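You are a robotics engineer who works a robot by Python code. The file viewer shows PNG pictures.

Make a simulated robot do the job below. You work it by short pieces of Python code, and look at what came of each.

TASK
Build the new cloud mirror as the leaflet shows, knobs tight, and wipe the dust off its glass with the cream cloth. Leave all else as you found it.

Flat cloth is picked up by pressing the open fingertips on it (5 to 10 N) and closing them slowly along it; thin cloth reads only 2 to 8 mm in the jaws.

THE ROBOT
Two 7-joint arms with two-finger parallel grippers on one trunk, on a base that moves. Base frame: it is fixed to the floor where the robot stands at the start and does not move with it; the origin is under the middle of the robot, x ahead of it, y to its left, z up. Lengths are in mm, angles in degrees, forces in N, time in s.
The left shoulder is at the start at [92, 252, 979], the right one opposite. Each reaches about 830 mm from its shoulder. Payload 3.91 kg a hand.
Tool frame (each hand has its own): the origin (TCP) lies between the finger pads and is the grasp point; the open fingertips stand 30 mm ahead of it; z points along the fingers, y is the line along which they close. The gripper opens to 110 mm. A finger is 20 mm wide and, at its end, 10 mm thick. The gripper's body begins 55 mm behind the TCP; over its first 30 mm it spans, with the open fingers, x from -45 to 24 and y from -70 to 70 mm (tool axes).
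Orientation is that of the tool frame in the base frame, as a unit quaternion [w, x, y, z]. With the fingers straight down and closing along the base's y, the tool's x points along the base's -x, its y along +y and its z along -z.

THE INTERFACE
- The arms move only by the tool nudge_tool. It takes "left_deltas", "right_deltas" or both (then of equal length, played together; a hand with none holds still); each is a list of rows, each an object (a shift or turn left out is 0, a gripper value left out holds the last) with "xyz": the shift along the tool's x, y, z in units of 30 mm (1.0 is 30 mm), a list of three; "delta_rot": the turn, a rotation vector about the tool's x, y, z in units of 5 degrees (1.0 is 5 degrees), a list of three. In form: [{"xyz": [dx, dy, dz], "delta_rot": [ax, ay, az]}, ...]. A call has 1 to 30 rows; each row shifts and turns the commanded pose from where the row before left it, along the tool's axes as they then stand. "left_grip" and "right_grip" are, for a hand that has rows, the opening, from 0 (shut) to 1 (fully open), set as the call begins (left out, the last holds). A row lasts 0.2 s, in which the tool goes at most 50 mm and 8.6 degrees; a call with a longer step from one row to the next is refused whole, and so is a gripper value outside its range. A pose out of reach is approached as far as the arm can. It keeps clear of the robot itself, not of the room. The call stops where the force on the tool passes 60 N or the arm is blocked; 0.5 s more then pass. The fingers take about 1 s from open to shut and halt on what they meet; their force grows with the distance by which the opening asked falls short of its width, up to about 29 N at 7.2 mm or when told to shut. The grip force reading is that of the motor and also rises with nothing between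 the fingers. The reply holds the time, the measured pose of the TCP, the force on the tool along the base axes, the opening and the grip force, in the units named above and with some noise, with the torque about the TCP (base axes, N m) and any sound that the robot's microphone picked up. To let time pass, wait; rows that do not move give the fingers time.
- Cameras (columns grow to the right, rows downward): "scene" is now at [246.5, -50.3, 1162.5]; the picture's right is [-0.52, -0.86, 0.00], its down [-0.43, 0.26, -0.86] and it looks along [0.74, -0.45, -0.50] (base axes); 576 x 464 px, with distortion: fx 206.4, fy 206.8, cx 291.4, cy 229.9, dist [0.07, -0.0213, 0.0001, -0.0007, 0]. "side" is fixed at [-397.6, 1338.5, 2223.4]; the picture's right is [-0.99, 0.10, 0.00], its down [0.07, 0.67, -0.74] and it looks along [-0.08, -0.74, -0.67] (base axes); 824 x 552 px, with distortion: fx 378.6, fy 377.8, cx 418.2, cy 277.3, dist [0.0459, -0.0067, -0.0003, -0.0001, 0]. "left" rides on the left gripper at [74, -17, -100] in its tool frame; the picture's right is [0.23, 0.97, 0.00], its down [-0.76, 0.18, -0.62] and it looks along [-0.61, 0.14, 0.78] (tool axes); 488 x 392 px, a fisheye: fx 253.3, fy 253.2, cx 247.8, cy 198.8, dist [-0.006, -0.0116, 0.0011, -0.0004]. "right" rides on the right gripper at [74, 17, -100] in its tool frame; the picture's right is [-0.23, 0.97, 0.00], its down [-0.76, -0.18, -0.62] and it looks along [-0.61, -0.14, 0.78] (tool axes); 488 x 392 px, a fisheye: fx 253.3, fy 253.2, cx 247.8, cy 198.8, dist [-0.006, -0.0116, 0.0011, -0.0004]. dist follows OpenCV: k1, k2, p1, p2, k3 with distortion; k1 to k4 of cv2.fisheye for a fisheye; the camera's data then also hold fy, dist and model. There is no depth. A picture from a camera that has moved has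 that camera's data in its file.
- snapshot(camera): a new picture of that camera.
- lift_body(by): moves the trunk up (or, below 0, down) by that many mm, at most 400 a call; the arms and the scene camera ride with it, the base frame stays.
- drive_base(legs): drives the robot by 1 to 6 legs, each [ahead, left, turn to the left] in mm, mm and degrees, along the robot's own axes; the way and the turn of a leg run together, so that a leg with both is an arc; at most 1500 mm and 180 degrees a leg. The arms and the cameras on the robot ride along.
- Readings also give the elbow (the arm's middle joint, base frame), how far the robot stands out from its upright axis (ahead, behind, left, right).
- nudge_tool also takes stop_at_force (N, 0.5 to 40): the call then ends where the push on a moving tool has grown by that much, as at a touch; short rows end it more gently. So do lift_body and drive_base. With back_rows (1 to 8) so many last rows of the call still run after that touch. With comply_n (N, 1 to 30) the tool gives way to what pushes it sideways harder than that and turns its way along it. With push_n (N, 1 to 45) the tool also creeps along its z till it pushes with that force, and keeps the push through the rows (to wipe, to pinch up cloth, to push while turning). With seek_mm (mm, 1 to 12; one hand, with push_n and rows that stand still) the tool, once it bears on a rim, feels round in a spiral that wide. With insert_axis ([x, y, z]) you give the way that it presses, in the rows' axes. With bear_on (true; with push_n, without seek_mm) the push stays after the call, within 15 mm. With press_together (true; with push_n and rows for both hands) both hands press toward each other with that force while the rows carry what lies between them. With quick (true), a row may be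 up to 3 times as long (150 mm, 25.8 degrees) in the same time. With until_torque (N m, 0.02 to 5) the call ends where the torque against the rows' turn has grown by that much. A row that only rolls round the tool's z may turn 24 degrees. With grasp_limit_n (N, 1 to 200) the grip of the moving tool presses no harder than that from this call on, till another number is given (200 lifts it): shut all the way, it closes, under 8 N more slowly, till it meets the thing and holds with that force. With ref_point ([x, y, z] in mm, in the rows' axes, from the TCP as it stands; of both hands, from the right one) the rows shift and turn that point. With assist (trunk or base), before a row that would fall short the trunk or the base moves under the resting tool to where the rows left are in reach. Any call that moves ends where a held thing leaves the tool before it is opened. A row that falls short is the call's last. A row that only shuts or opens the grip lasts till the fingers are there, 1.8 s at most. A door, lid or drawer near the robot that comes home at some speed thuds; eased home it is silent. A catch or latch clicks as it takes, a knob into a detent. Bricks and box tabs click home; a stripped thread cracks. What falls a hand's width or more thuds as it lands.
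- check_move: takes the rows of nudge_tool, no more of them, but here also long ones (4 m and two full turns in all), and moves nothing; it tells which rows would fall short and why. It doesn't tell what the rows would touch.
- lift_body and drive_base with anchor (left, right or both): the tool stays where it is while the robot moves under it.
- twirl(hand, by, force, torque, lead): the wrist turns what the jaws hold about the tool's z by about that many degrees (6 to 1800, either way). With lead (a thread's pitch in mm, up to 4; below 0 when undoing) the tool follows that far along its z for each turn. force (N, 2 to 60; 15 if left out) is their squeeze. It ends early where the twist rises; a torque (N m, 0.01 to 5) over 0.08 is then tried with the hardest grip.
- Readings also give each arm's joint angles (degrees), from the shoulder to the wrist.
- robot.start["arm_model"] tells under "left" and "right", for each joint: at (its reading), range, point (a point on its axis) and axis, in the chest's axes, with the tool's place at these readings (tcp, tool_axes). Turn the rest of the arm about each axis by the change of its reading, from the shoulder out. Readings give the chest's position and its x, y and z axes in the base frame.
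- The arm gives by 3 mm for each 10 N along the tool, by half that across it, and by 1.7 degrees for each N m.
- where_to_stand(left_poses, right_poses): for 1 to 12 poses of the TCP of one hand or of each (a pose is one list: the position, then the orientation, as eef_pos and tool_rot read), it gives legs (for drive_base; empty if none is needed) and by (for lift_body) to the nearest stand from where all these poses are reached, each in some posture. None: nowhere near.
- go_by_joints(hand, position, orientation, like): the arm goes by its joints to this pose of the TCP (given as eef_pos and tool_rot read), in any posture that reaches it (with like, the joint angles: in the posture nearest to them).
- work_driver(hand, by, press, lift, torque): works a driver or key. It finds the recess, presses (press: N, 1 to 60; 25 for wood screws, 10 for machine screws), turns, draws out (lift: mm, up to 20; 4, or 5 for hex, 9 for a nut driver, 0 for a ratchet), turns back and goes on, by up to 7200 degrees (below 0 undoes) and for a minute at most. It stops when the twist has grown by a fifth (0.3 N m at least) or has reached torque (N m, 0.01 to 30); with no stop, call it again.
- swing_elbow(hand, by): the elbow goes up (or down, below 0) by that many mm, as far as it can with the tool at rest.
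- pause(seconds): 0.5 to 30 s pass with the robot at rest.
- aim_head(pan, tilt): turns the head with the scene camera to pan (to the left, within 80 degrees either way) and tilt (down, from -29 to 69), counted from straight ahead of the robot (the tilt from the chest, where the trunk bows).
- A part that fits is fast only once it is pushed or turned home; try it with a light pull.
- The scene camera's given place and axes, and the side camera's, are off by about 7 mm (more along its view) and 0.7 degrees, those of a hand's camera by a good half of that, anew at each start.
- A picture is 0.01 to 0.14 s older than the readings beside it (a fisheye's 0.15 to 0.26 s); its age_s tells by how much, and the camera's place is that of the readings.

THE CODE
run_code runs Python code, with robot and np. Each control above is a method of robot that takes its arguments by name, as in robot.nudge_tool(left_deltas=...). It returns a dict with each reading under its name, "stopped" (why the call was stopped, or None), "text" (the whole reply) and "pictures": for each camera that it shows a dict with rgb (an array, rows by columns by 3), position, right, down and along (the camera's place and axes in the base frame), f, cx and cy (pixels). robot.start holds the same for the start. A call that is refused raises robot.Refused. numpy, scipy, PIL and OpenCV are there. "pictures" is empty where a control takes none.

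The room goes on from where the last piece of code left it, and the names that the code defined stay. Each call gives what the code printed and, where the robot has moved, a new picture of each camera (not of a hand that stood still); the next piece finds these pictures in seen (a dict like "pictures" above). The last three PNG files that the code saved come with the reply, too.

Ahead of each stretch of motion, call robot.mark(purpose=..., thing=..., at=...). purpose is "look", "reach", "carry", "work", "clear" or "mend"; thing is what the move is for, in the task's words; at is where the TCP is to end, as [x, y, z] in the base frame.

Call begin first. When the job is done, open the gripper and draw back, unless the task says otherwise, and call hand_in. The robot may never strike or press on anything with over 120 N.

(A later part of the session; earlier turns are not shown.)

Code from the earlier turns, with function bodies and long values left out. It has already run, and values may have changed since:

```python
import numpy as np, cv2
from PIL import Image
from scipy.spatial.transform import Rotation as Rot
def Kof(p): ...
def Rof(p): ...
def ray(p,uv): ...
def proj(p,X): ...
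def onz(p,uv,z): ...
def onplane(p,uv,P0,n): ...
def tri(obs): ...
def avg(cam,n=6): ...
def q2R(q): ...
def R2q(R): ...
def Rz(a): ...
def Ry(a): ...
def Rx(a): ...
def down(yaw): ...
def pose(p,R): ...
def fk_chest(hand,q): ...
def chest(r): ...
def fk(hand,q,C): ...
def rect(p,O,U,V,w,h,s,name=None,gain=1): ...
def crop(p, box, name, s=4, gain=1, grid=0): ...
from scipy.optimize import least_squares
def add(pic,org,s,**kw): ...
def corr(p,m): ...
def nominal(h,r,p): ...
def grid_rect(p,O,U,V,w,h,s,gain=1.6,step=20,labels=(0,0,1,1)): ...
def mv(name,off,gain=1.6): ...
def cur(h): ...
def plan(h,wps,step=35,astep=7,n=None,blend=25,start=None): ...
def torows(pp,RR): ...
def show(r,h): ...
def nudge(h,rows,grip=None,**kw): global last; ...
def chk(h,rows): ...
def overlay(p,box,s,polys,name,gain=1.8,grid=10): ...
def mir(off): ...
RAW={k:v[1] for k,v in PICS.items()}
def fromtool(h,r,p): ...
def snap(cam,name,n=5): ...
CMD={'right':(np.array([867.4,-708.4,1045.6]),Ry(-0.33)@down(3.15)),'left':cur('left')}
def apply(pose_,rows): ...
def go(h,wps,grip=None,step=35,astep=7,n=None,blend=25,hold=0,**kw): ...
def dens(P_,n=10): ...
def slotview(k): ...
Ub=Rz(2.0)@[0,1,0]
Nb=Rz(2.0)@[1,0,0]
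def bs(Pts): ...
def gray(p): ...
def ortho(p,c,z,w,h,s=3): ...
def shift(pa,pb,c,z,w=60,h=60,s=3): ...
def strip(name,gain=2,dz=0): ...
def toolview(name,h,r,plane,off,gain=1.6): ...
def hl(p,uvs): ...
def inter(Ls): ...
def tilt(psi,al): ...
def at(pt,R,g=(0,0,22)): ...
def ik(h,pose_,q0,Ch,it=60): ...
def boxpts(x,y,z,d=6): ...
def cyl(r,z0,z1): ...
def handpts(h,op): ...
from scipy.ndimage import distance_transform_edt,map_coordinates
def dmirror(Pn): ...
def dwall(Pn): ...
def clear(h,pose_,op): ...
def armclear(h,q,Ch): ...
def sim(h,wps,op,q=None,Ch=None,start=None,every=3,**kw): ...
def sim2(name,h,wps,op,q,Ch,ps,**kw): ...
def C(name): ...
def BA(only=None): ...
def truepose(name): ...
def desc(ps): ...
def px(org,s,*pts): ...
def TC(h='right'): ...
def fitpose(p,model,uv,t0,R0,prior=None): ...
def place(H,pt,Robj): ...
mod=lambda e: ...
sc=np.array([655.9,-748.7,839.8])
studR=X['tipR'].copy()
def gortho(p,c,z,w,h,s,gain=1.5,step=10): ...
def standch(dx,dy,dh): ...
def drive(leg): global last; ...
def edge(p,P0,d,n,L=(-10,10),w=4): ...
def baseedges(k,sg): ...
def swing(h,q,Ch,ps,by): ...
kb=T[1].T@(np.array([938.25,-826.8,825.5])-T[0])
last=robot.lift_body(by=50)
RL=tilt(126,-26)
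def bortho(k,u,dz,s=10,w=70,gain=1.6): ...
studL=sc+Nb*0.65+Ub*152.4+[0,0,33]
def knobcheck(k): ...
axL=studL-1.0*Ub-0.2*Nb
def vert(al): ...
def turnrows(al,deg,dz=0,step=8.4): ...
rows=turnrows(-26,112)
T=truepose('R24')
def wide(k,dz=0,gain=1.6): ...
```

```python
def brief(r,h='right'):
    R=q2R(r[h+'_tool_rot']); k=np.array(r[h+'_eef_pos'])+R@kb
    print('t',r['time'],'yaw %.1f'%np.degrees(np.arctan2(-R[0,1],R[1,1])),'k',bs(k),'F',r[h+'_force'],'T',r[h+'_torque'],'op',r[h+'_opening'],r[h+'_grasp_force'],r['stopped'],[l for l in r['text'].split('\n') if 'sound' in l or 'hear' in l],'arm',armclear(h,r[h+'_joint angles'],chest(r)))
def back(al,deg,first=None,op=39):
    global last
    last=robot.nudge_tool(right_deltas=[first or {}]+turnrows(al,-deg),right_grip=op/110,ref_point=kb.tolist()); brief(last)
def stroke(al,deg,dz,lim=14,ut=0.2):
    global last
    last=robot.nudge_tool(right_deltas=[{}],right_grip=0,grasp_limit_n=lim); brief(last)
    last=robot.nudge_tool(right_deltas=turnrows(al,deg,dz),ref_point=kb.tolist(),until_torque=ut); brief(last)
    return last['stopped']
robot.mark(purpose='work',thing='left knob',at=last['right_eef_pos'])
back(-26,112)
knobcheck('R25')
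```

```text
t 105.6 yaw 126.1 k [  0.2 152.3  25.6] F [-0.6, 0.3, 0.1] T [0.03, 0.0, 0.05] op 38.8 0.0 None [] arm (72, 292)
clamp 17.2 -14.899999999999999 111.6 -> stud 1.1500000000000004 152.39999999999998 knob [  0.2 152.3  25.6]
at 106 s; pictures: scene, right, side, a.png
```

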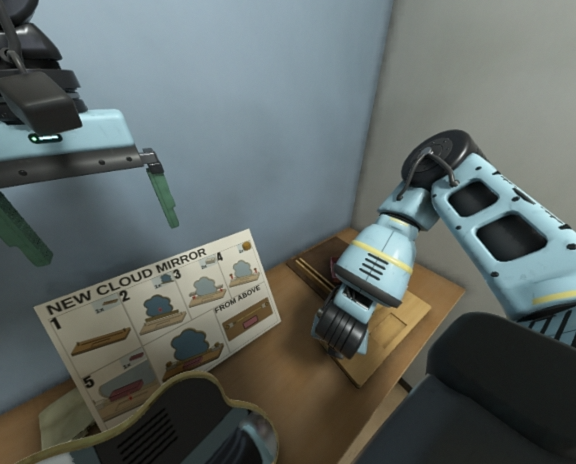

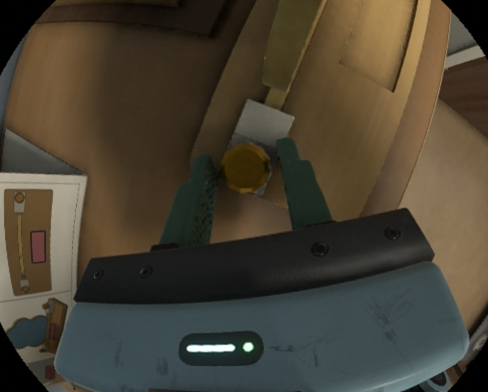

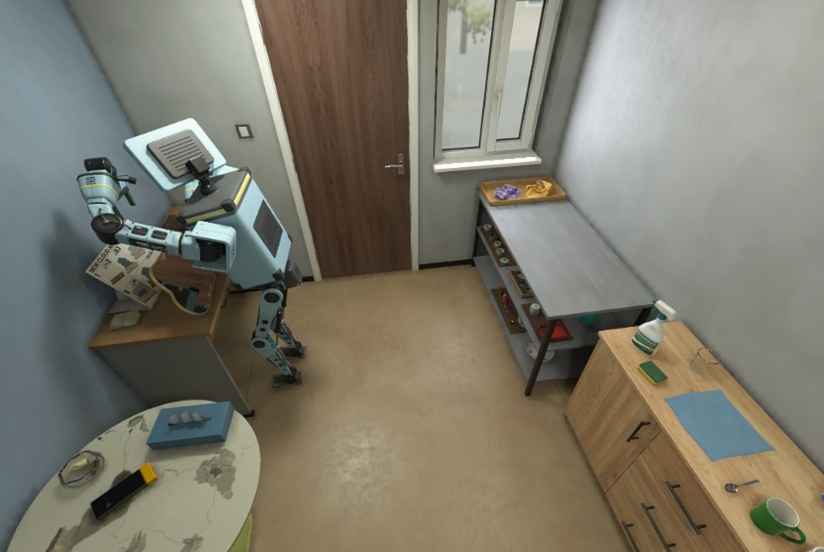

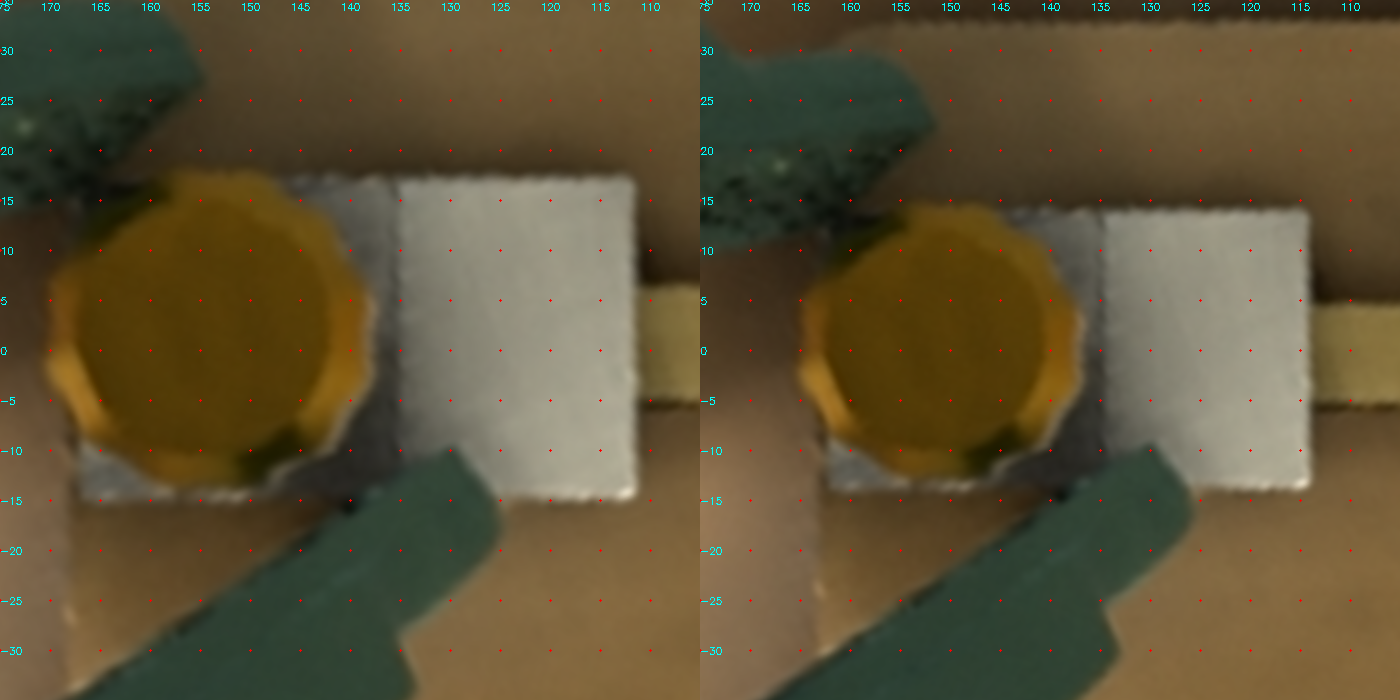

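```python
def wrow(d,h='right'): return {'xyz':(cur(h)[1].T@np.array(d,float)/30).tolist()}
def stroke(al,deg,dz,lim=14,ut=0.2,first=None):
    global last
    last=robot.nudge_tool(right_deltas=[first or {}]+([{}] if first else []),right_grip=0,grasp_limit_n=lim); brief(last)
    last=robot.nudge_tool(right_deltas=turnrows(al,deg,dz),ref_point=kb.tolist(),until_torque=ut); brief(last)
    return last['stopped']
s=stroke(-26,112,0.45,first=wrow(0.5*Nb-0.5*Ub+[0,0,1]))
if not s:
    back(-26,112); s=stroke(-26,112,0.45)
```

```text
t 106.2 yaw 126.1 k [  0.7 151.   27.6] F [0.4, -0.8, 1.7] T [-0.05, 0.09, -0.06] op 27.4 10.1 None [] arm (72, 292)
t 109.5 yaw 14.1 k [ -0.8 151.7  28.1] F [-3.4, -2.1, 0.6] T [-0.08, 0.04, 0.02] op 27.1 14.1 None [] arm (41, 234)
t 113.6 yaw 126.2 k [  0.2 153.7  27.4] F [-0.5, 0.0, 0.5] T [0.01, 0.0, -0.03] op 39.4 0.1 None [] arm (71, 290)
t 114.3 yaw 126.3 k [  0.2 153.6  27.4] F [-0.1, -0.5, 0.3] T [-0.05, 0.0, 0.01] op 27.5 9.1 None [] arm (71, 290)
t 117.6 yaw 14.2 k [ -0.9 151.6  27.4] F [-4.6, -3.6, 2.0] T [-0.01, 0.06, 0.03] op 27.4 14.7 None [] arm (41, 235)
at 118 s; pictures: scene, right, side
```

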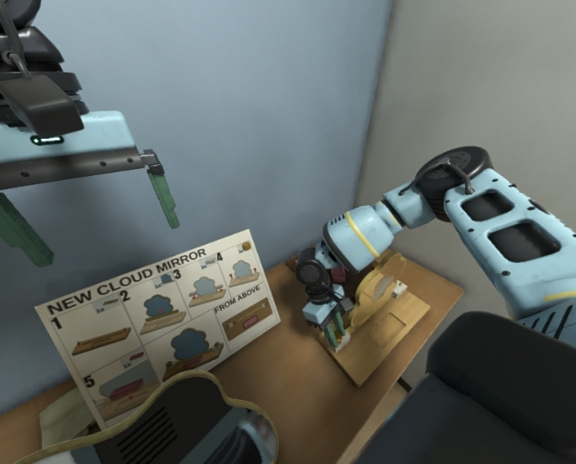

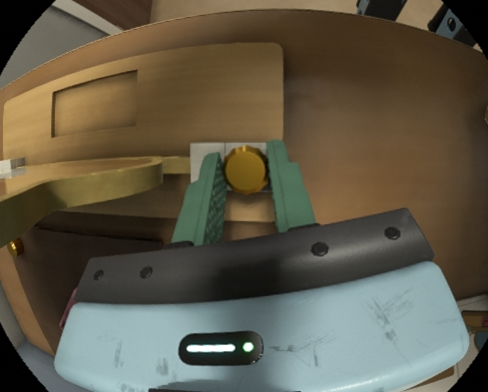

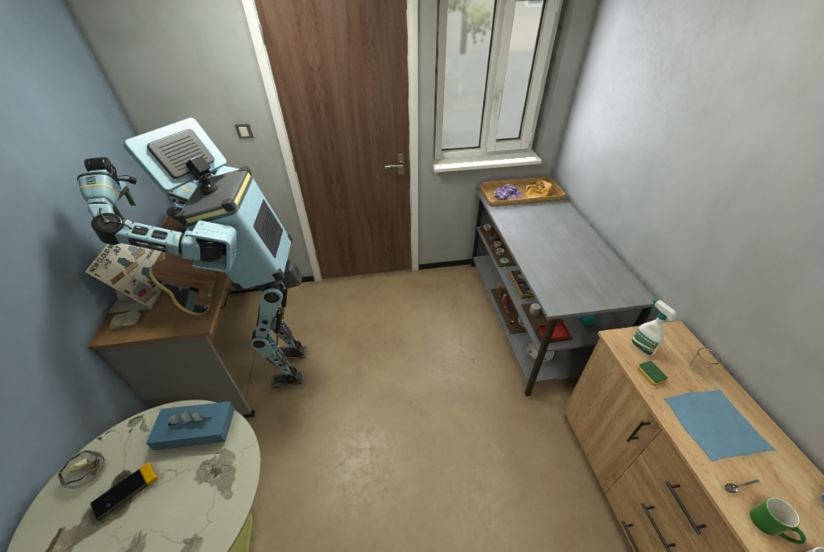

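```python
last=robot.nudge_tool(right_deltas=[wrow([0,0,1.3]),wrow([0,0,1.3]),{},{}]); brief(last)
snap('scene','S26');Image.fromarray(np.vstack([wide('S26'),wide('S24')])).save('b.png')
```

```text
t 118.4 yaw 14.0 k [ -0.8 151.6  27.4] F [-2.7, 1.4, -9.7] T [-0.02, -0.01, 0.01] op 27.0 13.9 None [] arm (40, 236)
at 118 s; pictures: scene, side, b.png
```

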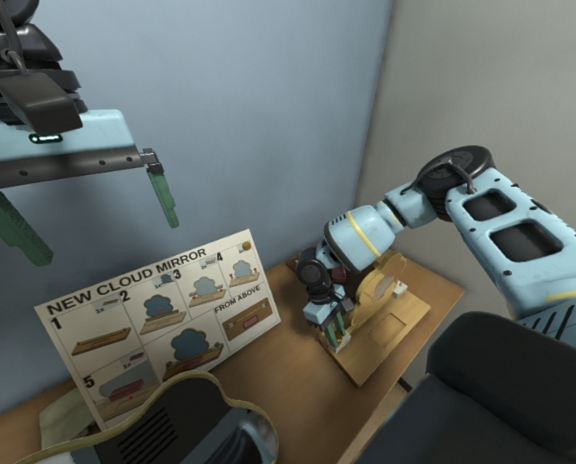

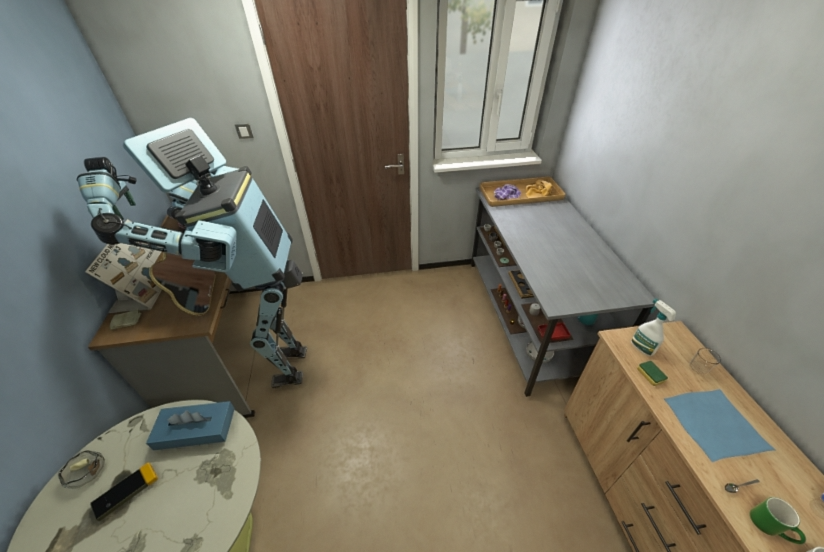

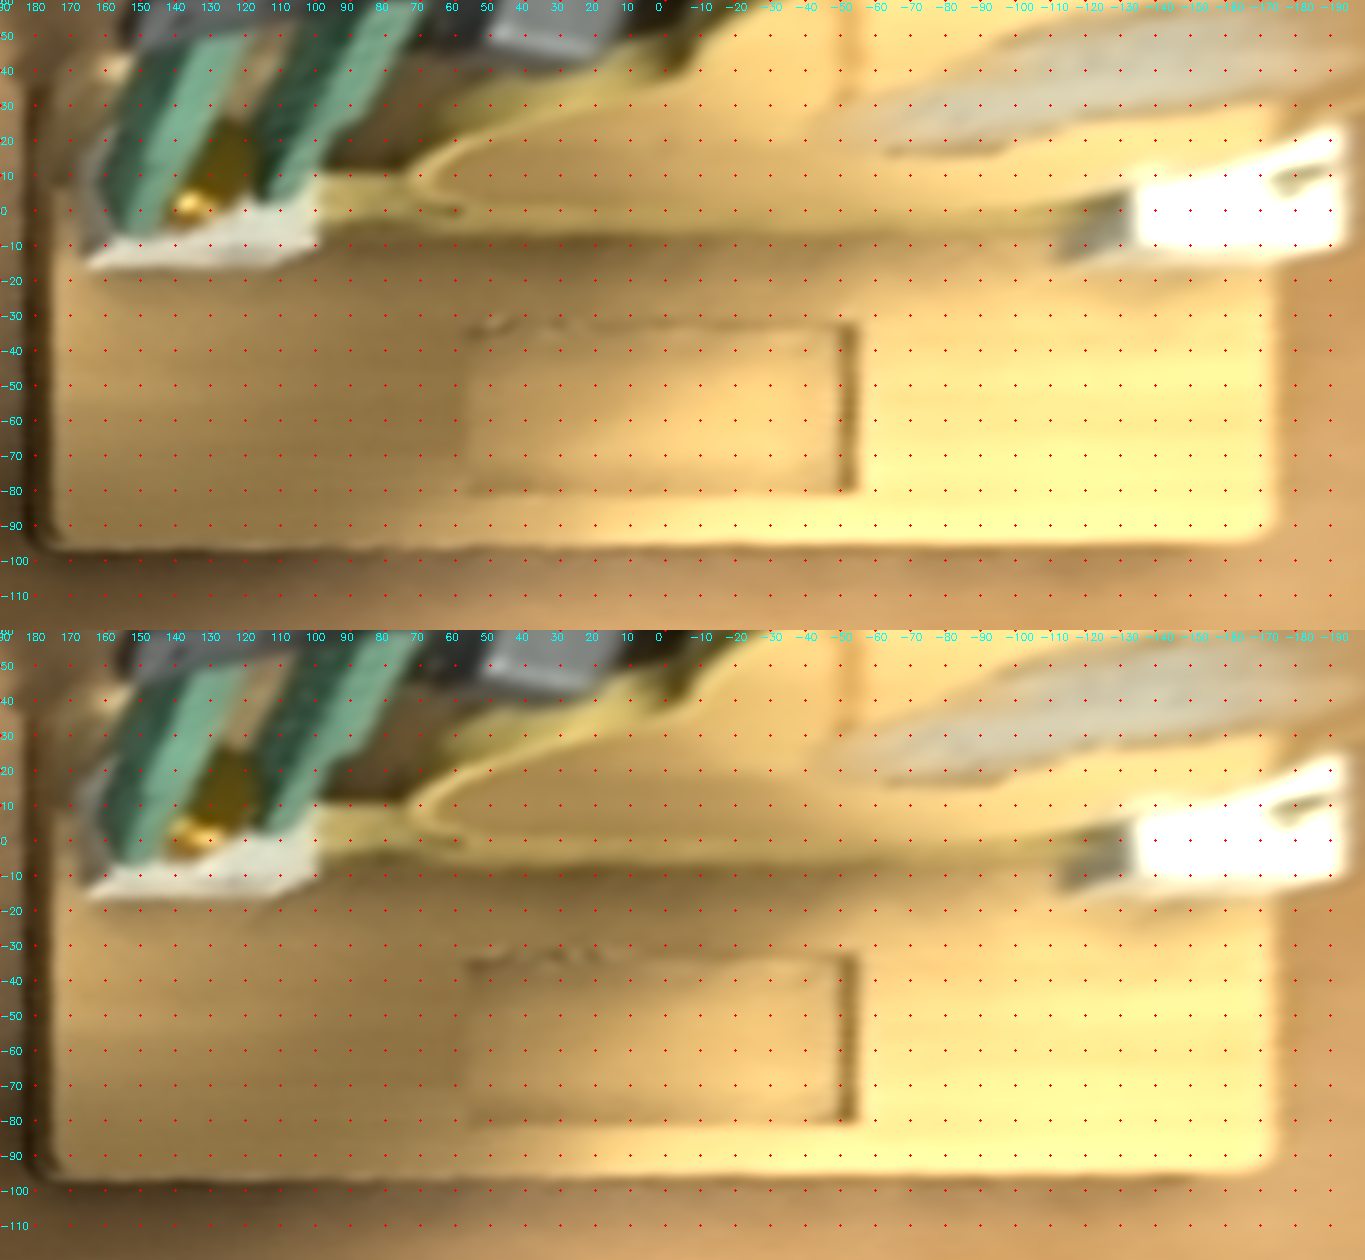

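```python
back(-26,112,first=wrow(np.array([0,0,-2.6])-0.3*Nb-0.4*Ub)); s=stroke(-26,112,0.35); ns=4
while not s and ns<8:
    back(-26,112); s=stroke(-26,112,0.35); ns+=1
print(ns)
```

```text
t 121.9 yaw 126.3 k [  1.2 151.8  28.9] F [-0.1, 0.1, 0.1] T [0.0, 0.0, 0.0] op 39.1 0.0 None [] arm (71, 285)
t 122.9 yaw 125.9 k [  0.6 150.9  29.5] F [-0.7, -1.1, 0.9] T [-0.21, 0.15, -0.02] op 27.4 14.3 None [] arm (71, 284)
t 126.2 yaw 14.2 k [ -1.  151.1  28.4] F [-5.1, -4.0, 4.3] T [0.01, 0.07, 0.02] op 27.3 13.8 None [] arm (42, 235)
t 130.3 yaw 126.2 k [  0.3 152.9  28.3] F [0.6, -0.3, 0.4] T [0.01, 0.01, 0.01] op 39.2 0.1 None [] arm (73, 293)
t 131.0 yaw 126.3 k [ -0.3 152.6  28.2] F [-0.8, 0.2, -0.2] T [-0.03, 0.01, -0.02] op 27.4 8.9 None [] arm (72, 292)
t 134.2 yaw 13.9 k [ -1.  152.4  27.2] F [-3.1, -2.9, -0.1] T [-0.06, 0.04, 0.04] op 27.3 14.5 None [] arm (40, 235)
t 138.2 yaw 126.0 k [  0.7 152.2  28.5] F [0.1, 0.4, -0.1] T [0.0, -0.01, 0.01] op 39.3 0.1 None [] arm (72, 291)
t 139.2 yaw 126.0 k [  0.3 152.   28.7] F [-0.3, -1.7, 0.6] T [-0.16, 0.07, -0.01] op 27.2 14.3 None [] arm (71, 290)
t 142.6 yaw 13.8 k [  0.1 151.9  27.9] F [-2.8, -2.4, 0.3] T [-0.06, -0.01, 0.04] op 26.9 13.2 None [] arm (41, 234)
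t 146.3 yaw 126.0 k [  0.5 151.7  28.1] F [-0.2, -0.4, -0.2] T [-0.04, 0.0, -0.01] op 38.9 0.0 None [] arm (70, 288)
t 147.2 yaw 126.0 k [  0.9 152.   28.1] F [0.6, 1.2, 0.6] T [0.09, -0.05, 0.06] op 27.6 14.3 None [] arm (70, 288)
t 150.6 yaw 13.9 k [ -0.9 151.6  27.7] F [-3.8, -2.4, -0.4] T [-0.01, -0.02, 0.02] op 27.5 14.3 None [] arm (42, 234)
t 154.6 yaw 126.2 k [  0.9 152.5  29.1] F [-0.3, -0.2, -0.4] T [-0.01, 0.0, 0.01] op 39.5 0.0 None [] arm (70, 283)
t 155.7 yaw 126.1 k [  0.7 152.7  29.2] F [0.2, -1.8, -0.9] T [0.01, 0.01, 0.01] op 27.0 14.0 None [] arm (69, 282)
t 158.9 yaw 14.1 k [ -1.1 151.8  26.8] F [-3.7, -4.4, 1.6] T [0.01, 0.1, 0.04] op 27.2 14.2 None [] arm (41, 235)
8
at 159 s; pictures: scene, side
```

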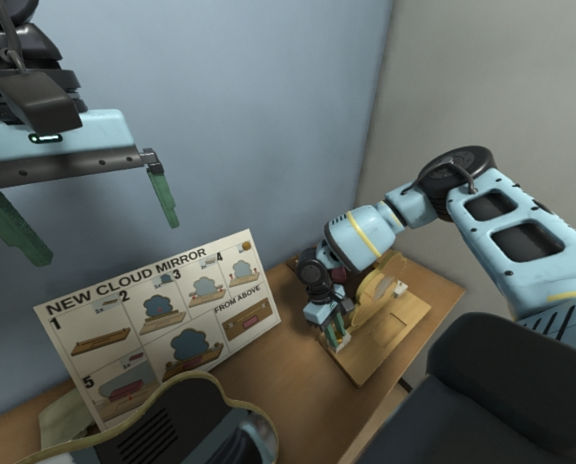

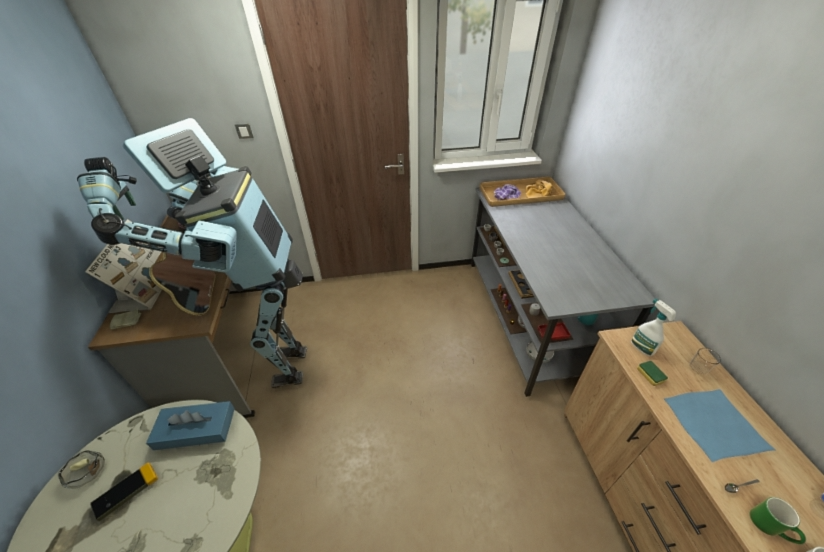

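```python
p=snap('right','R27');snap('scene','S27')
def knobtop(k):
    q_=dict(TC()); q_['rgb']=RAW[k]['rgb']; R=tilt(0,-26).T; c0=kb+R@[0,0,20]
    return grid_rect(q_,c0+R@[20,20,0],R@[0,-1,0],R@[-1,0,0],40,40,16,1.5,5,(20,20,-1,-1))
Image.fromarray(np.vstack([np.hstack([knobtop('R24'),knobtop('R27')]),np.hstack([crop(C(k),(318,318,358,358),None,16,2) for k in ('S24','S27')])])).save('a.png')
def knobfit(k,r0=11):
    q_=dict(TC()); g=gray(RAW[k]); R=tilt(0,-26).T; c0=kb+R@[0,0,20]; pts=[]
    rr=np.linspace(r0-1.6,r0+1.6,65)
    for a in np.linspace(0,2*np.pi,90,endpoint=False):
        uv=proj(q_,c0+np.outer(rr,R@[np.cos(a),np.sin(a),0])); v=np.abs(np.gradient(map_coordinates(g,[uv[:,1],uv[:,0]],order=3))); i=v.argmax()
        if 3<i<61: pts.append((rr[i]*np.cos(a),rr[i]*np.sin(a)))
    pts=np.array(pts); s=least_squares(lambda x:np.hypot(*(pts-x[:2]).T)-x[2],[0,0,11],loss='cauchy',f_scale=.1); return s.x.round(2).tolist()
for k in ('R20','R21','R23','R24','R25','R27'): print(k,knobfit(k))
```

```text
R20 [-0.0, 0.01, 11.11]
R21 [0.16, 0.09, 11.0]
R23 [0.0, 0.07, 11.02]
R24 [-0.08, 0.03, 11.11]
R25 [-1.02, -0.25, 11.11]
R27 [-0.11, 0.41, 10.89]
at 159 s; pictures: a.png
```

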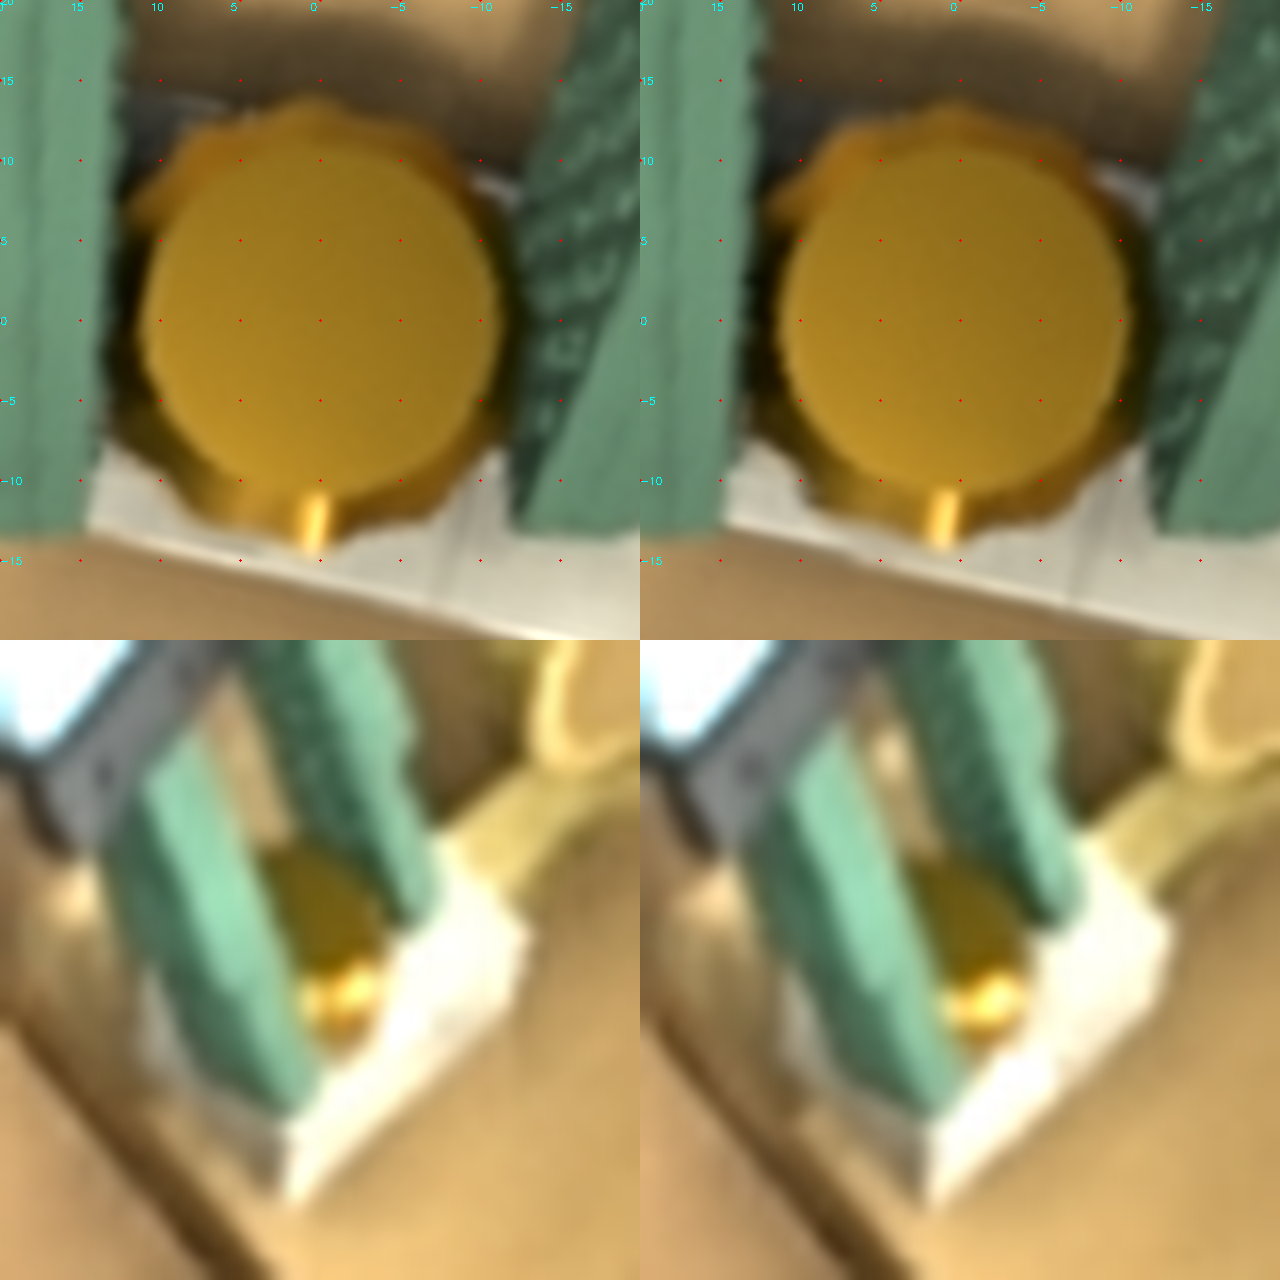

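```python
def back(al,deg,d=(0,0,0),op=39):
    global last
    rows=turnrows(al,-deg); R=cur('right')[1]; n=len(rows)
    for r_ in rows:
        r_['xyz']=(R.T@np.array(d,float)/n/30).tolist(); R=R@Rot.from_rotvec(np.radians(5*np.array(r_['delta_rot']))).as_matrix()
    last=robot.nudge_tool(right_deltas=[{}]+rows,right_grip=op/110,ref_point=kb.tolist()); brief(last)
back(-26,112,d=(0,0,-2.5)); s=stroke(-26,112,0.4); ns+=1
while not s and ns<14:
    back(-26,112); s=stroke(-26,112,0.4); ns+=1
print(ns)
```

```text
t 163.1 yaw 126.4 k [  0.2 153.6  24.7] F [-0.3, 0.2, 0.6] T [0.02, 0.02, 0.01] op 39.1 0.1 None [] arm (72, 295)
t 164.1 yaw 126.0 k [ -0.6 153.3  24.6] F [-2.1, 1.6, 0.4] T [-0.06, -0.05, -0.03] op 27.4 14.5 None [] arm (72, 295)
t 167.3 yaw 14.2 k [  1.2 151.4  25.1] F [-1.0, -2.3, 1.1] T [0.02, -0.02, 0.04] op 27.7 14.0 None [] arm (39, 234)
t 171.0 yaw 126.2 k [  1.1 151.6  24.7] F [-0.3, 0.7, -0.8] T [-0.01, 0.01, 0.01] op 39.4 0.1 None [] arm (69, 285)
t 172.1 yaw 126.2 k [  1.1 151.7  24.6] F [-0.2, 0.7, 0.3] T [0.01, 0.0, 0.01] op 26.7 14.3 None [] arm (69, 285)
t 175.3 yaw 13.9 k [ -0.8 151.5  24.4] F [-2.0, -0.5, 0.5] T [-0.06, 0.0, 0.04] op 26.7 14.0 None [] arm (40, 235)
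t 179.0 yaw 125.9 k [  1.2 153.2  25.1] F [0.7, 0.2, 0.1] T [-0.02, 0.0, 0.02] op 38.8 0.0 None [] arm (69, 286)
t 179.9 yaw 126.0 k [  0.9 153.1  25. ] F [1.0, -0.3, 1.0] T [0.01, 0.01, 0.01] op 27.7 14.3 None [] arm (69, 286)
t 183.1 yaw 13.9 k [ -0.3 153.   23.7] F [-2.8, -0.6, -0.9] T [-0.02, -0.01, 0.0] op 27.4 14.1 None [] arm (39, 234)
t 186.8 yaw 125.9 k [  0.4 152.2  26.2] F [0.1, 0.2, -0.3] T [-0.02, 0.02, -0.05] op 39.7 0.1 None [] arm (69, 283)
t 188.0 yaw 126.1 k [  0.5 152.3  26.1] F [-0.5, -0.8, 0.0] T [-0.03, 0.02, 0.02] op 27.2 13.4 None [] arm (69, 285)
t 191.2 yaw 13.9 k [ -0.1 152.5  26.9] F [-3.1, -2.4, 3.0] T [0.0, 0.1, 0.05] op 27.2 13.7 None [] arm (39, 237)
t 195.2 yaw 126.3 k [ -0.  152.9  25.2] F [0.1, 0.7, -0.3] T [0.0, -0.02, 0.02] op 39.2 0.1 None [] arm (69, 289)
t 196.3 yaw 126.4 k [ -0.1 152.4  25.1] F [0.8, 0.6, 1.2] T [-0.01, -0.02, -0.01] op 27.6 14.1 None [] arm (69, 289)
t 199.5 yaw 14.2 k [  0.3 151.8  24.5] F [-1.4, -0.5, 0.3] T [-0.05, 0.02, 0.18] op 27.5 14.4 None [] arm (41, 233)
t 203.2 yaw 126.2 k [  0.8 152.1  24.6] F [-0.1, -0.6, -0.3] T [0.01, 0.03, 0.01] op 38.8 0.0 None [] arm (68, 286)
t 204.3 yaw 126.2 k [  0.8 152.2  24.6] F [-0.2, 0.2, -0.5] T [0.01, -0.04, -0.01] op 26.6 14.1 None [] arm (68, 286)
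t 205.2 yaw 118.5 k [  0.6 150.9  25. ] F [1.2, -1.5, 0.7] T [-0.01, -0.07, -0.14] op 27.3 12.9 stopped in row 3 (right hand): the torque grew by the amount asked; the commanded pose is now the measured one [] arm (69, 290)
14
at 205 s; pictures: scene, right, side
```

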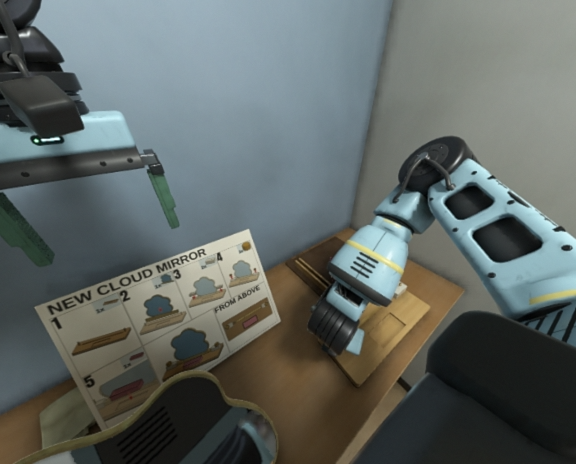

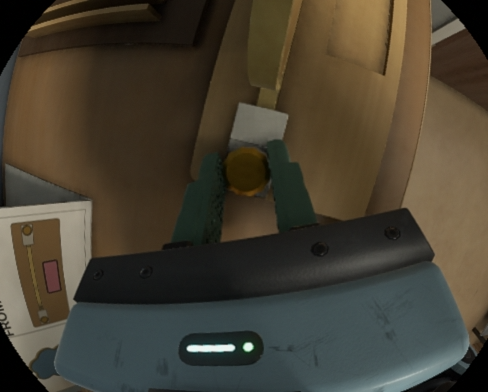

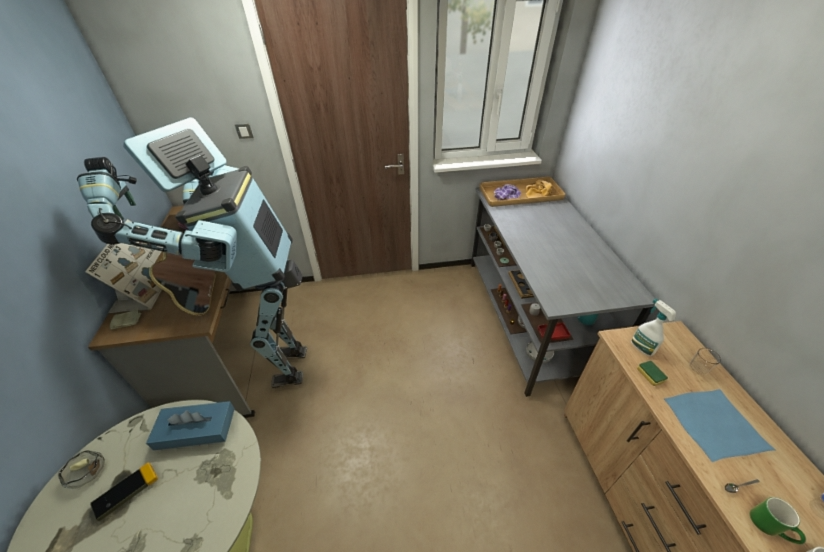

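```python
last=robot.nudge_tool(right_deltas=[{},{}],right_grip=0,grasp_limit_n=200); brief(last)
for i in range(8):
    last=robot.nudge_tool(right_deltas=turnrows(-26,3,0,1.5),ref_point=kb.tolist()); brief(last)
    if last['right_torque'][2]>0.42 or last['stopped']: break
print(last['text'])
```

```text
t 205.7 yaw 118.5 k [  0.6 150.9  25. ] F [2.0, -2.5, 0.4] T [0.06, -0.11, 0.07] op 26.8 27.7 None [] arm (68, 291)
t 206.4 yaw 116.6 k [  0.6 151.1  25. ] F [2.0, -2.7, 1.2] T [0.04, 0.03, 0.31] op 26.8 27.8 None [] arm (69, 292)
t 207.0 yaw 113.3 k [  1.5 151.7  24.9] F [0.1, -3.4, 0.5] T [-0.02, -0.01, 0.24] op 26.8 28.2 None [] arm (69, 292)
t 207.7 yaw 110.6 k [  0.9 150.9  24.7] F [-0.3, -3.4, -0.5] T [0.02, -0.04, 0.39] op 26.8 28.4 None [] arm (68, 292)
t 208.4 yaw 107.5 k [  0.8 150.7  24.7] F [0.3, -5.4, 0.7] T [-0.08, -0.06, 0.39] op 26.9 29.0 None [] arm (69, 294)
t 208.9 yaw 104.5 k [ -0.1 150.9  25. ] F [-0.5, -4.5, 0.1] T [-0.1, 0.02, 0.38] op 27.4 29.0 None [] arm (68, 294)
t 209.6 yaw 101.4 k [ -0.3 150.8  25. ] F [-0.3, -4.2, 1.3] T [-0.05, -0.04, 0.38] op 27.4 29.1 None [] arm (69, 295)
t 210.1 yaw 98.4 k [  0.9 151.9  24.1] F [0.4, -2.9, 1.3] T [-0.09, -0.01, 0.21] op 27.4 29.0 None [] arm (69, 296)
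t 210.9 yaw 95.1 k [  1.  151.8  24.1] F [0.8, -3.1, 0.6] T [-0.03, 0.02, 0.18] op 27.2 28.8 None [] arm (69, 294)
time: 210.9
left_eef_pos: [764.6, -282.5, 1292.5]
left_tool_rot: [0.0, -0.004, 1.0, 0.0]
left_force: [-0.7, 0.4, -0.2]
left_torque: [0.0, 0.05, 0.02]
left_opening: 109.9
left_grasp_force: 0.1
left_joint angles: [122.3, 5.2, -69.8, 75.8, -76.4, 114.9, -103.0]
left_elbow: [671.7, -19.9, 1342.4]
right_eef_pos: [650.5, -588.5, 897.9]
right_tool_rot: [0.154, 0.719, -0.657, 0.166]
right_force: [0.8, -3.1, 0.6]
right_torque: [-0.03, 0.02, 0.18]
right_opening: 27.2
right_grasp_force: 28.8
right_joint angles: [-60.8, 138.9, 36.0, 129.6, 66.6, -75.6, -3.3]
right_elbow: [620.0, -729.7, 1278.1]
right joints allow a turn about the tool's z of: [170.0, -170.0]
trunk travel left (down, up): [-486.0, 28.0]
robot x, y, heading: [336.4, -273.2, 0.3]
stands out: [477.0, 280.0, 327.0, 536.0]
chest position: [339.0, -274.6, 1236.9]
chest axes: [[0.9697, 0.0017, -0.2444], [-0.0017, 1.0, 0.0003], [0.2444, 0.0002, 0.9697]]
head pan, tilt: [-34.9, 34.9]
at 211 s; pictures: scene, right, side
```

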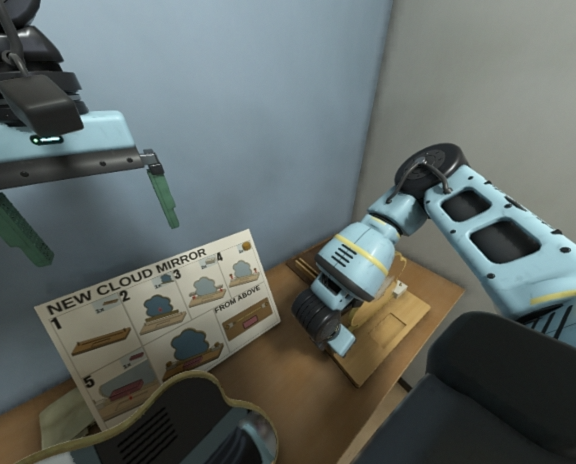

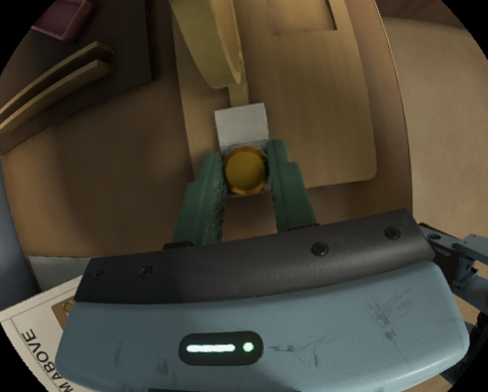

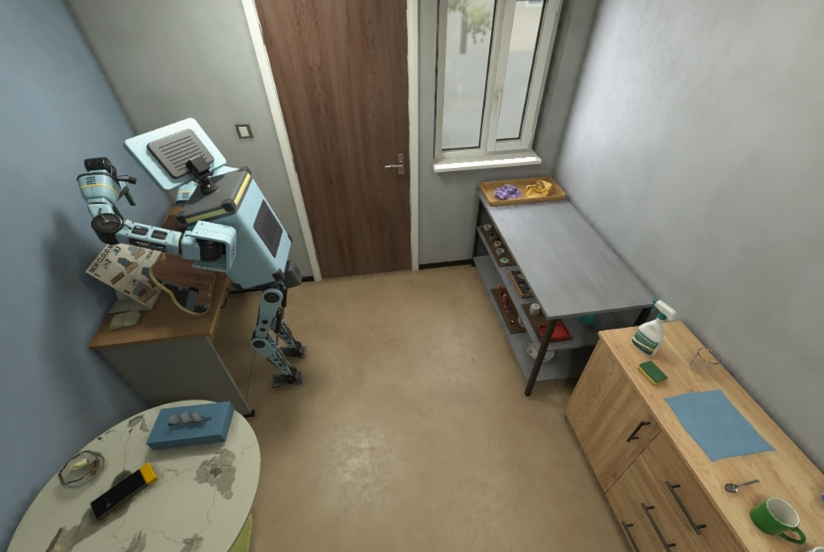

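```python
LOG=[]
def brief(r,h='right'):
    R=q2R(r[h+'_tool_rot']); k=np.array(r[h+'_eef_pos'])+R@kb; LOG.append(r['text'])
    known=('time','left_','right_','right joints','trunk','robot x','stands','chest','head')
    print('t',r['time'],'yaw %.1f'%np.degrees(np.arctan2(-R[0,1],R[1,1])),'k',bs(k),'F',r[h+'_force'],'T',r[h+'_torque'],'op',r[h+'_opening'],r[h+'_grasp_force'],[l for l in r['text'].split('\n') if not l.startswith(known)],'arm',armclear(h,r[h+'_joint angles'],chest(r)))
snap('right','R28')
last=robot.nudge_tool(right_deltas=turnrows(-26,14,0,1.5)+[{}],ref_point=kb.tolist(),until_torque=0.45); brief(last)
snap('right','R29')
Image.fromarray(np.hstack([bortho(k,150,42,14,50,2.2) for k in ('R28','R29')])).save('a.png')
```

```text
t 213.3 yaw 81.1 k [  0.7 153.1  25.3] F [0.3, 2.5, 1.0] T [0.1, -0.08, 0.23] op 27.1 27.5 [] arm (68, 287)
at 213 s; pictures: scene, right, side, a.png
```

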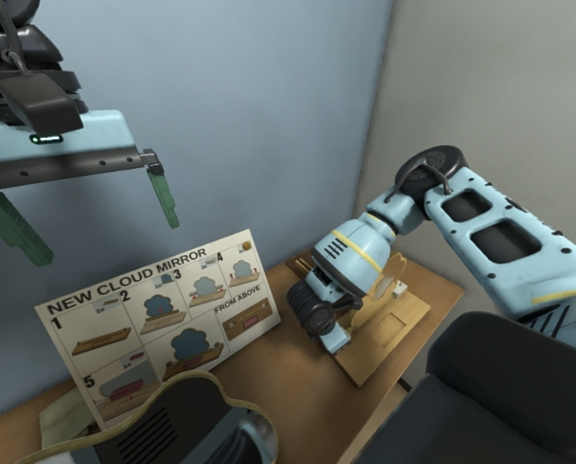

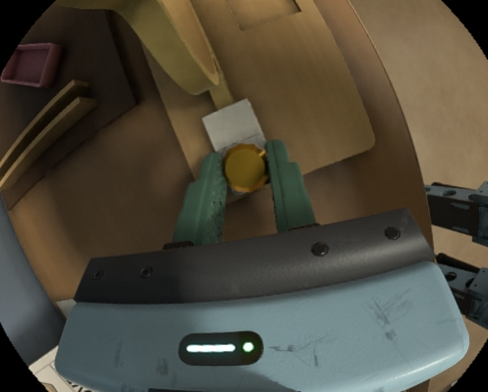

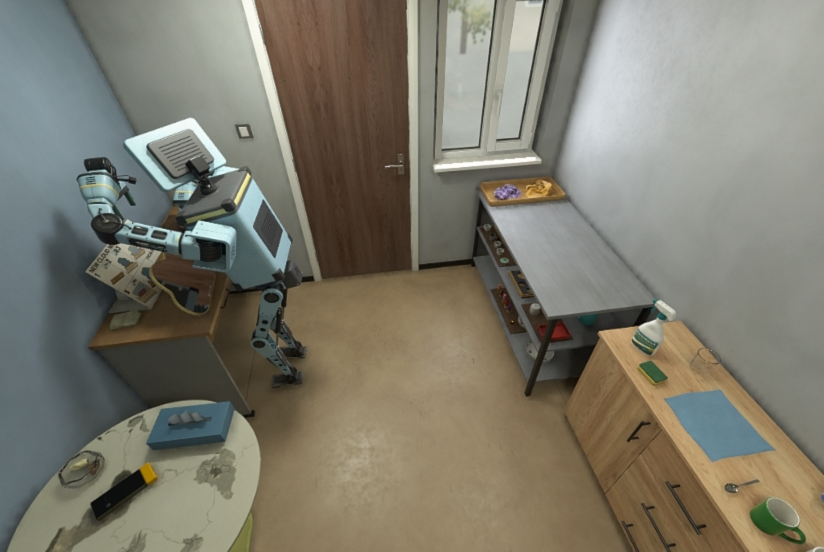

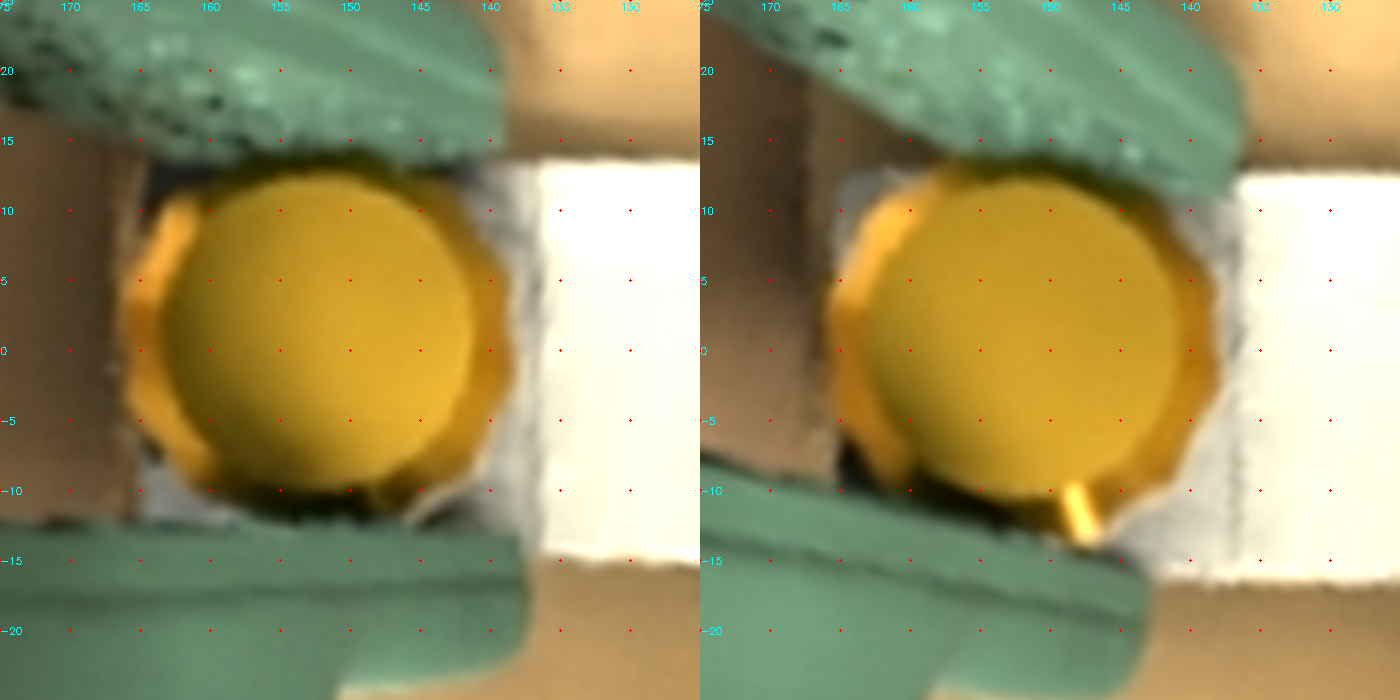

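```python
c,A=chest(last); b0=np.array(last['robot x, y, heading'][:2]+[0])
CMD['right']=(cur('right')[0],tilt(81.1,-26))
gk2=(4,0,30); kA=np.array([770.7,-934.2,830.5])
w1=[(CMD['right'][0]+[3,12,35],None),at((780,-640,915),tilt(75,-15),gk2),at((830,-780,915),tilt(60,10),gk2)]
for st in ((15,-70,0),(20,-100,0)):
    print(st); q,ps=sim2('out','right',w1,44,np.array(last['right_joint angles']),(c,A),CMD['right'])
    ChB=standch(*st); ps=(ps[0]+[st[0],st[1],0],ps[1]); print(clear('right',ps,44),armclear('right',q,ChB))
    q,ps=sim2('kA','right',[at(kA+[0,0,55],tilt(50,24),gk2),at(kA,tilt(50,24),gk2)],44,q,ChB,ps)
    q,ps=sim2('kR','right',[at(kA+[-10,10,70],tilt(60,24),gk2),at(studR+[45,-12,30],tilt(110,24),gk2),at(studR+[0,0,15],tilt(146,24),gk2)],28,q,ChB,ps)
    for i in range(3):
        q,ps=sim2('turn','right',[at(studR+[0,0,0],tilt(a,24),gk2) for a in (146,120,92,65,36)],39,q,ChB,ps)
        q,ps=sim2('back','right',[at(studR+[0,0,0],tilt(a,24),gk2) for a in (65,92,120,146)],39,q,ChB,ps)
for a in (160,152,146,36,30,24): print(a,clear('right',at(studR,tilt(a,24),gk2),39),clear('right',at(studR,tilt(a,28),gk2),39))
```

```text
(15, -70, 0)
out 12  body [ 51 115 940] cam [  26  210 1014] fing [ 37 156 881] arm [ 51 192] [-62, 117, 50, 75, 113, -60, -58] [ 529. -813. 1253.]
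{'body': (99, 104, 993), 'cam': (118, 139, 1014), 'fing': (136, 145, 913)} (91, 148)
kA 6  body [ 59  42 898] cam [105  50 899] fing [ 75 108 828] arm [80 53] [-66, 108, 33, 68, 149, -43, -90] [ 494. -908. 1228.]
kR 17  body [  9  36 910] cam [123  27 911] fing [ 19 115 840] arm [81 50] [-49, 104, 29, 82, 116, -78, -152] [ 472. -915. 1253.]
turn 19  body [  8  57 941] cam [117  44 942] fing [ 15 150 871] arm [75 65] [-47, 69, 44, 103, 93, -56, -45] [ 298. -915. 1165.]
back 19  body [  9  57 941] cam [118  44 942] fing [ 15 150 871] arm [73 65] [-51, 106, 27, 81, 119, -74, -154] [ 483. -911. 1254.]
turn 19  body [  8  57 941] cam [117  44 942] fing [ 15 150 871] arm [74 65] [-44, 68, 43, 103, 92, -58, -45] [ 297. -913. 1159.]
back 19  body [  9  57 941] cam [118  44 942] fing [ 15 150 871] arm [73 65] [-49, 107, 24, 81, 120, -73, -154] [ 486. -910. 1258.]
turn 19  body [  8  57 941] cam [117  44 942] fing [ 15 150 871] arm [74 65] [-42, 67, 42, 103, 91, -59, -45] [ 295. -911. 1151.]
back 19  body [  9  57 941] cam [118  44 942] fing [ 15 150 871] arm [74 65] [-48, 109, 21, 81, 122, -72, -155] [ 490. -908. 1262.]
(20, -100, 0)
out 12  body [ 51 115 940] cam [  26  210 1014] fing [ 37 156 881] arm [ 51 192] [-62, 117, 50, 75, 113, -60, -58] [ 529. -813. 1253.]
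{'body': (107, 101, 993), 'cam': (138, 109, 1014), 'fing': (143, 142, 913)} (111, 117)
kA 6  body [ 59  42 898] cam [119  50 899] fing [ 75 108 828] arm [87 47] [-66, 104, 38, 76, 137, -40, -79] [ 481. -944. 1226.]
kR 17  body [  9  36 910] cam [123  27 911] fing [ 19 115 840] arm [84 43] [-53, 101, 37, 89, 111, -79, -145] [ 463. -949. 1242.]
turn 19  body [  8  57 941] cam [117  44 942] fing [ 15 150 871] arm [79 59] [-54, 70, 47, 110, 90, -52, -38] [ 300. -946. 1178.]
back 19  body [  9  57 941] cam [118  44 942] fing [ 15 150 871] arm [76 59] [-54, 103, 35, 88, 113, -76, -146] [ 473. -947. 1243.]
turn 19  body [  8  57 941] cam [117  44 942] fing [ 15 150 871] arm [78 59] [-53, 70, 46, 110, 90, -53, -38] [ 300. -946. 1175.]
back 19  body [  9  57 941] cam [118  44 942] fing [ 15 150 871] arm [77 59] [-54, 103, 34, 88, 113, -75, -146] [ 474. -946. 1244.]
turn 19  body [  8  57 941] cam [117  44 942] fing [ 15 150 871] arm [78 59] [-52, 69, 46, 110, 90, -53, -38] [ 299. -945. 1173.]
back 19  body [  9  57 941] cam [118  44 942] fing [ 15 150 871] arm [77 59] [-53, 103, 33, 88, 114, -75, -147] [ 474. -946. 1245.]
160 {'body': (0, 110, 941), 'cam': (116, 108, 942), 'fing': (14, 155, 871)} {'body': (6, 107, 937), 'cam': (122, 105, 932), 'fing': (15, 153, 870)}
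152 {'body': (6, 103, 941), 'cam': (121, 91, 942), 'fing': (15, 152, 871)} {'body': (12, 94, 937), 'cam': (127, 87, 932), 'fing': (15, 150, 870)}
146 {'body': (9, 94, 941), 'cam': (124, 80, 942), 'fing': (15, 151, 871)} {'body': (16, 85, 937), 'cam': (131, 75, 932), 'fing': (15, 148, 870)}
36 {'body': (8, 101, 941), 'cam': (117, 119, 942), 'fing': (15, 152, 871)} {'body': (14, 92, 937), 'cam': (123, 115, 932), 'fing': (15, 149, 870)}
30 {'body': (5, 108, 941), 'cam': (112, 133, 942), 'fing': (15, 154, 871)} {'body': (10, 103, 937), 'cam': (119, 130, 932), 'fing': (15, 151, 870)}
24 {'body': (0, 112, 941), 'cam': (108, 148, 942), 'fing': (14, 156, 871)} {'body': (6, 109, 937), 'cam': (114, 145, 932), 'fing': (15, 154, 870)}
at 213 s; pictures: none, as the robot has not moved
```

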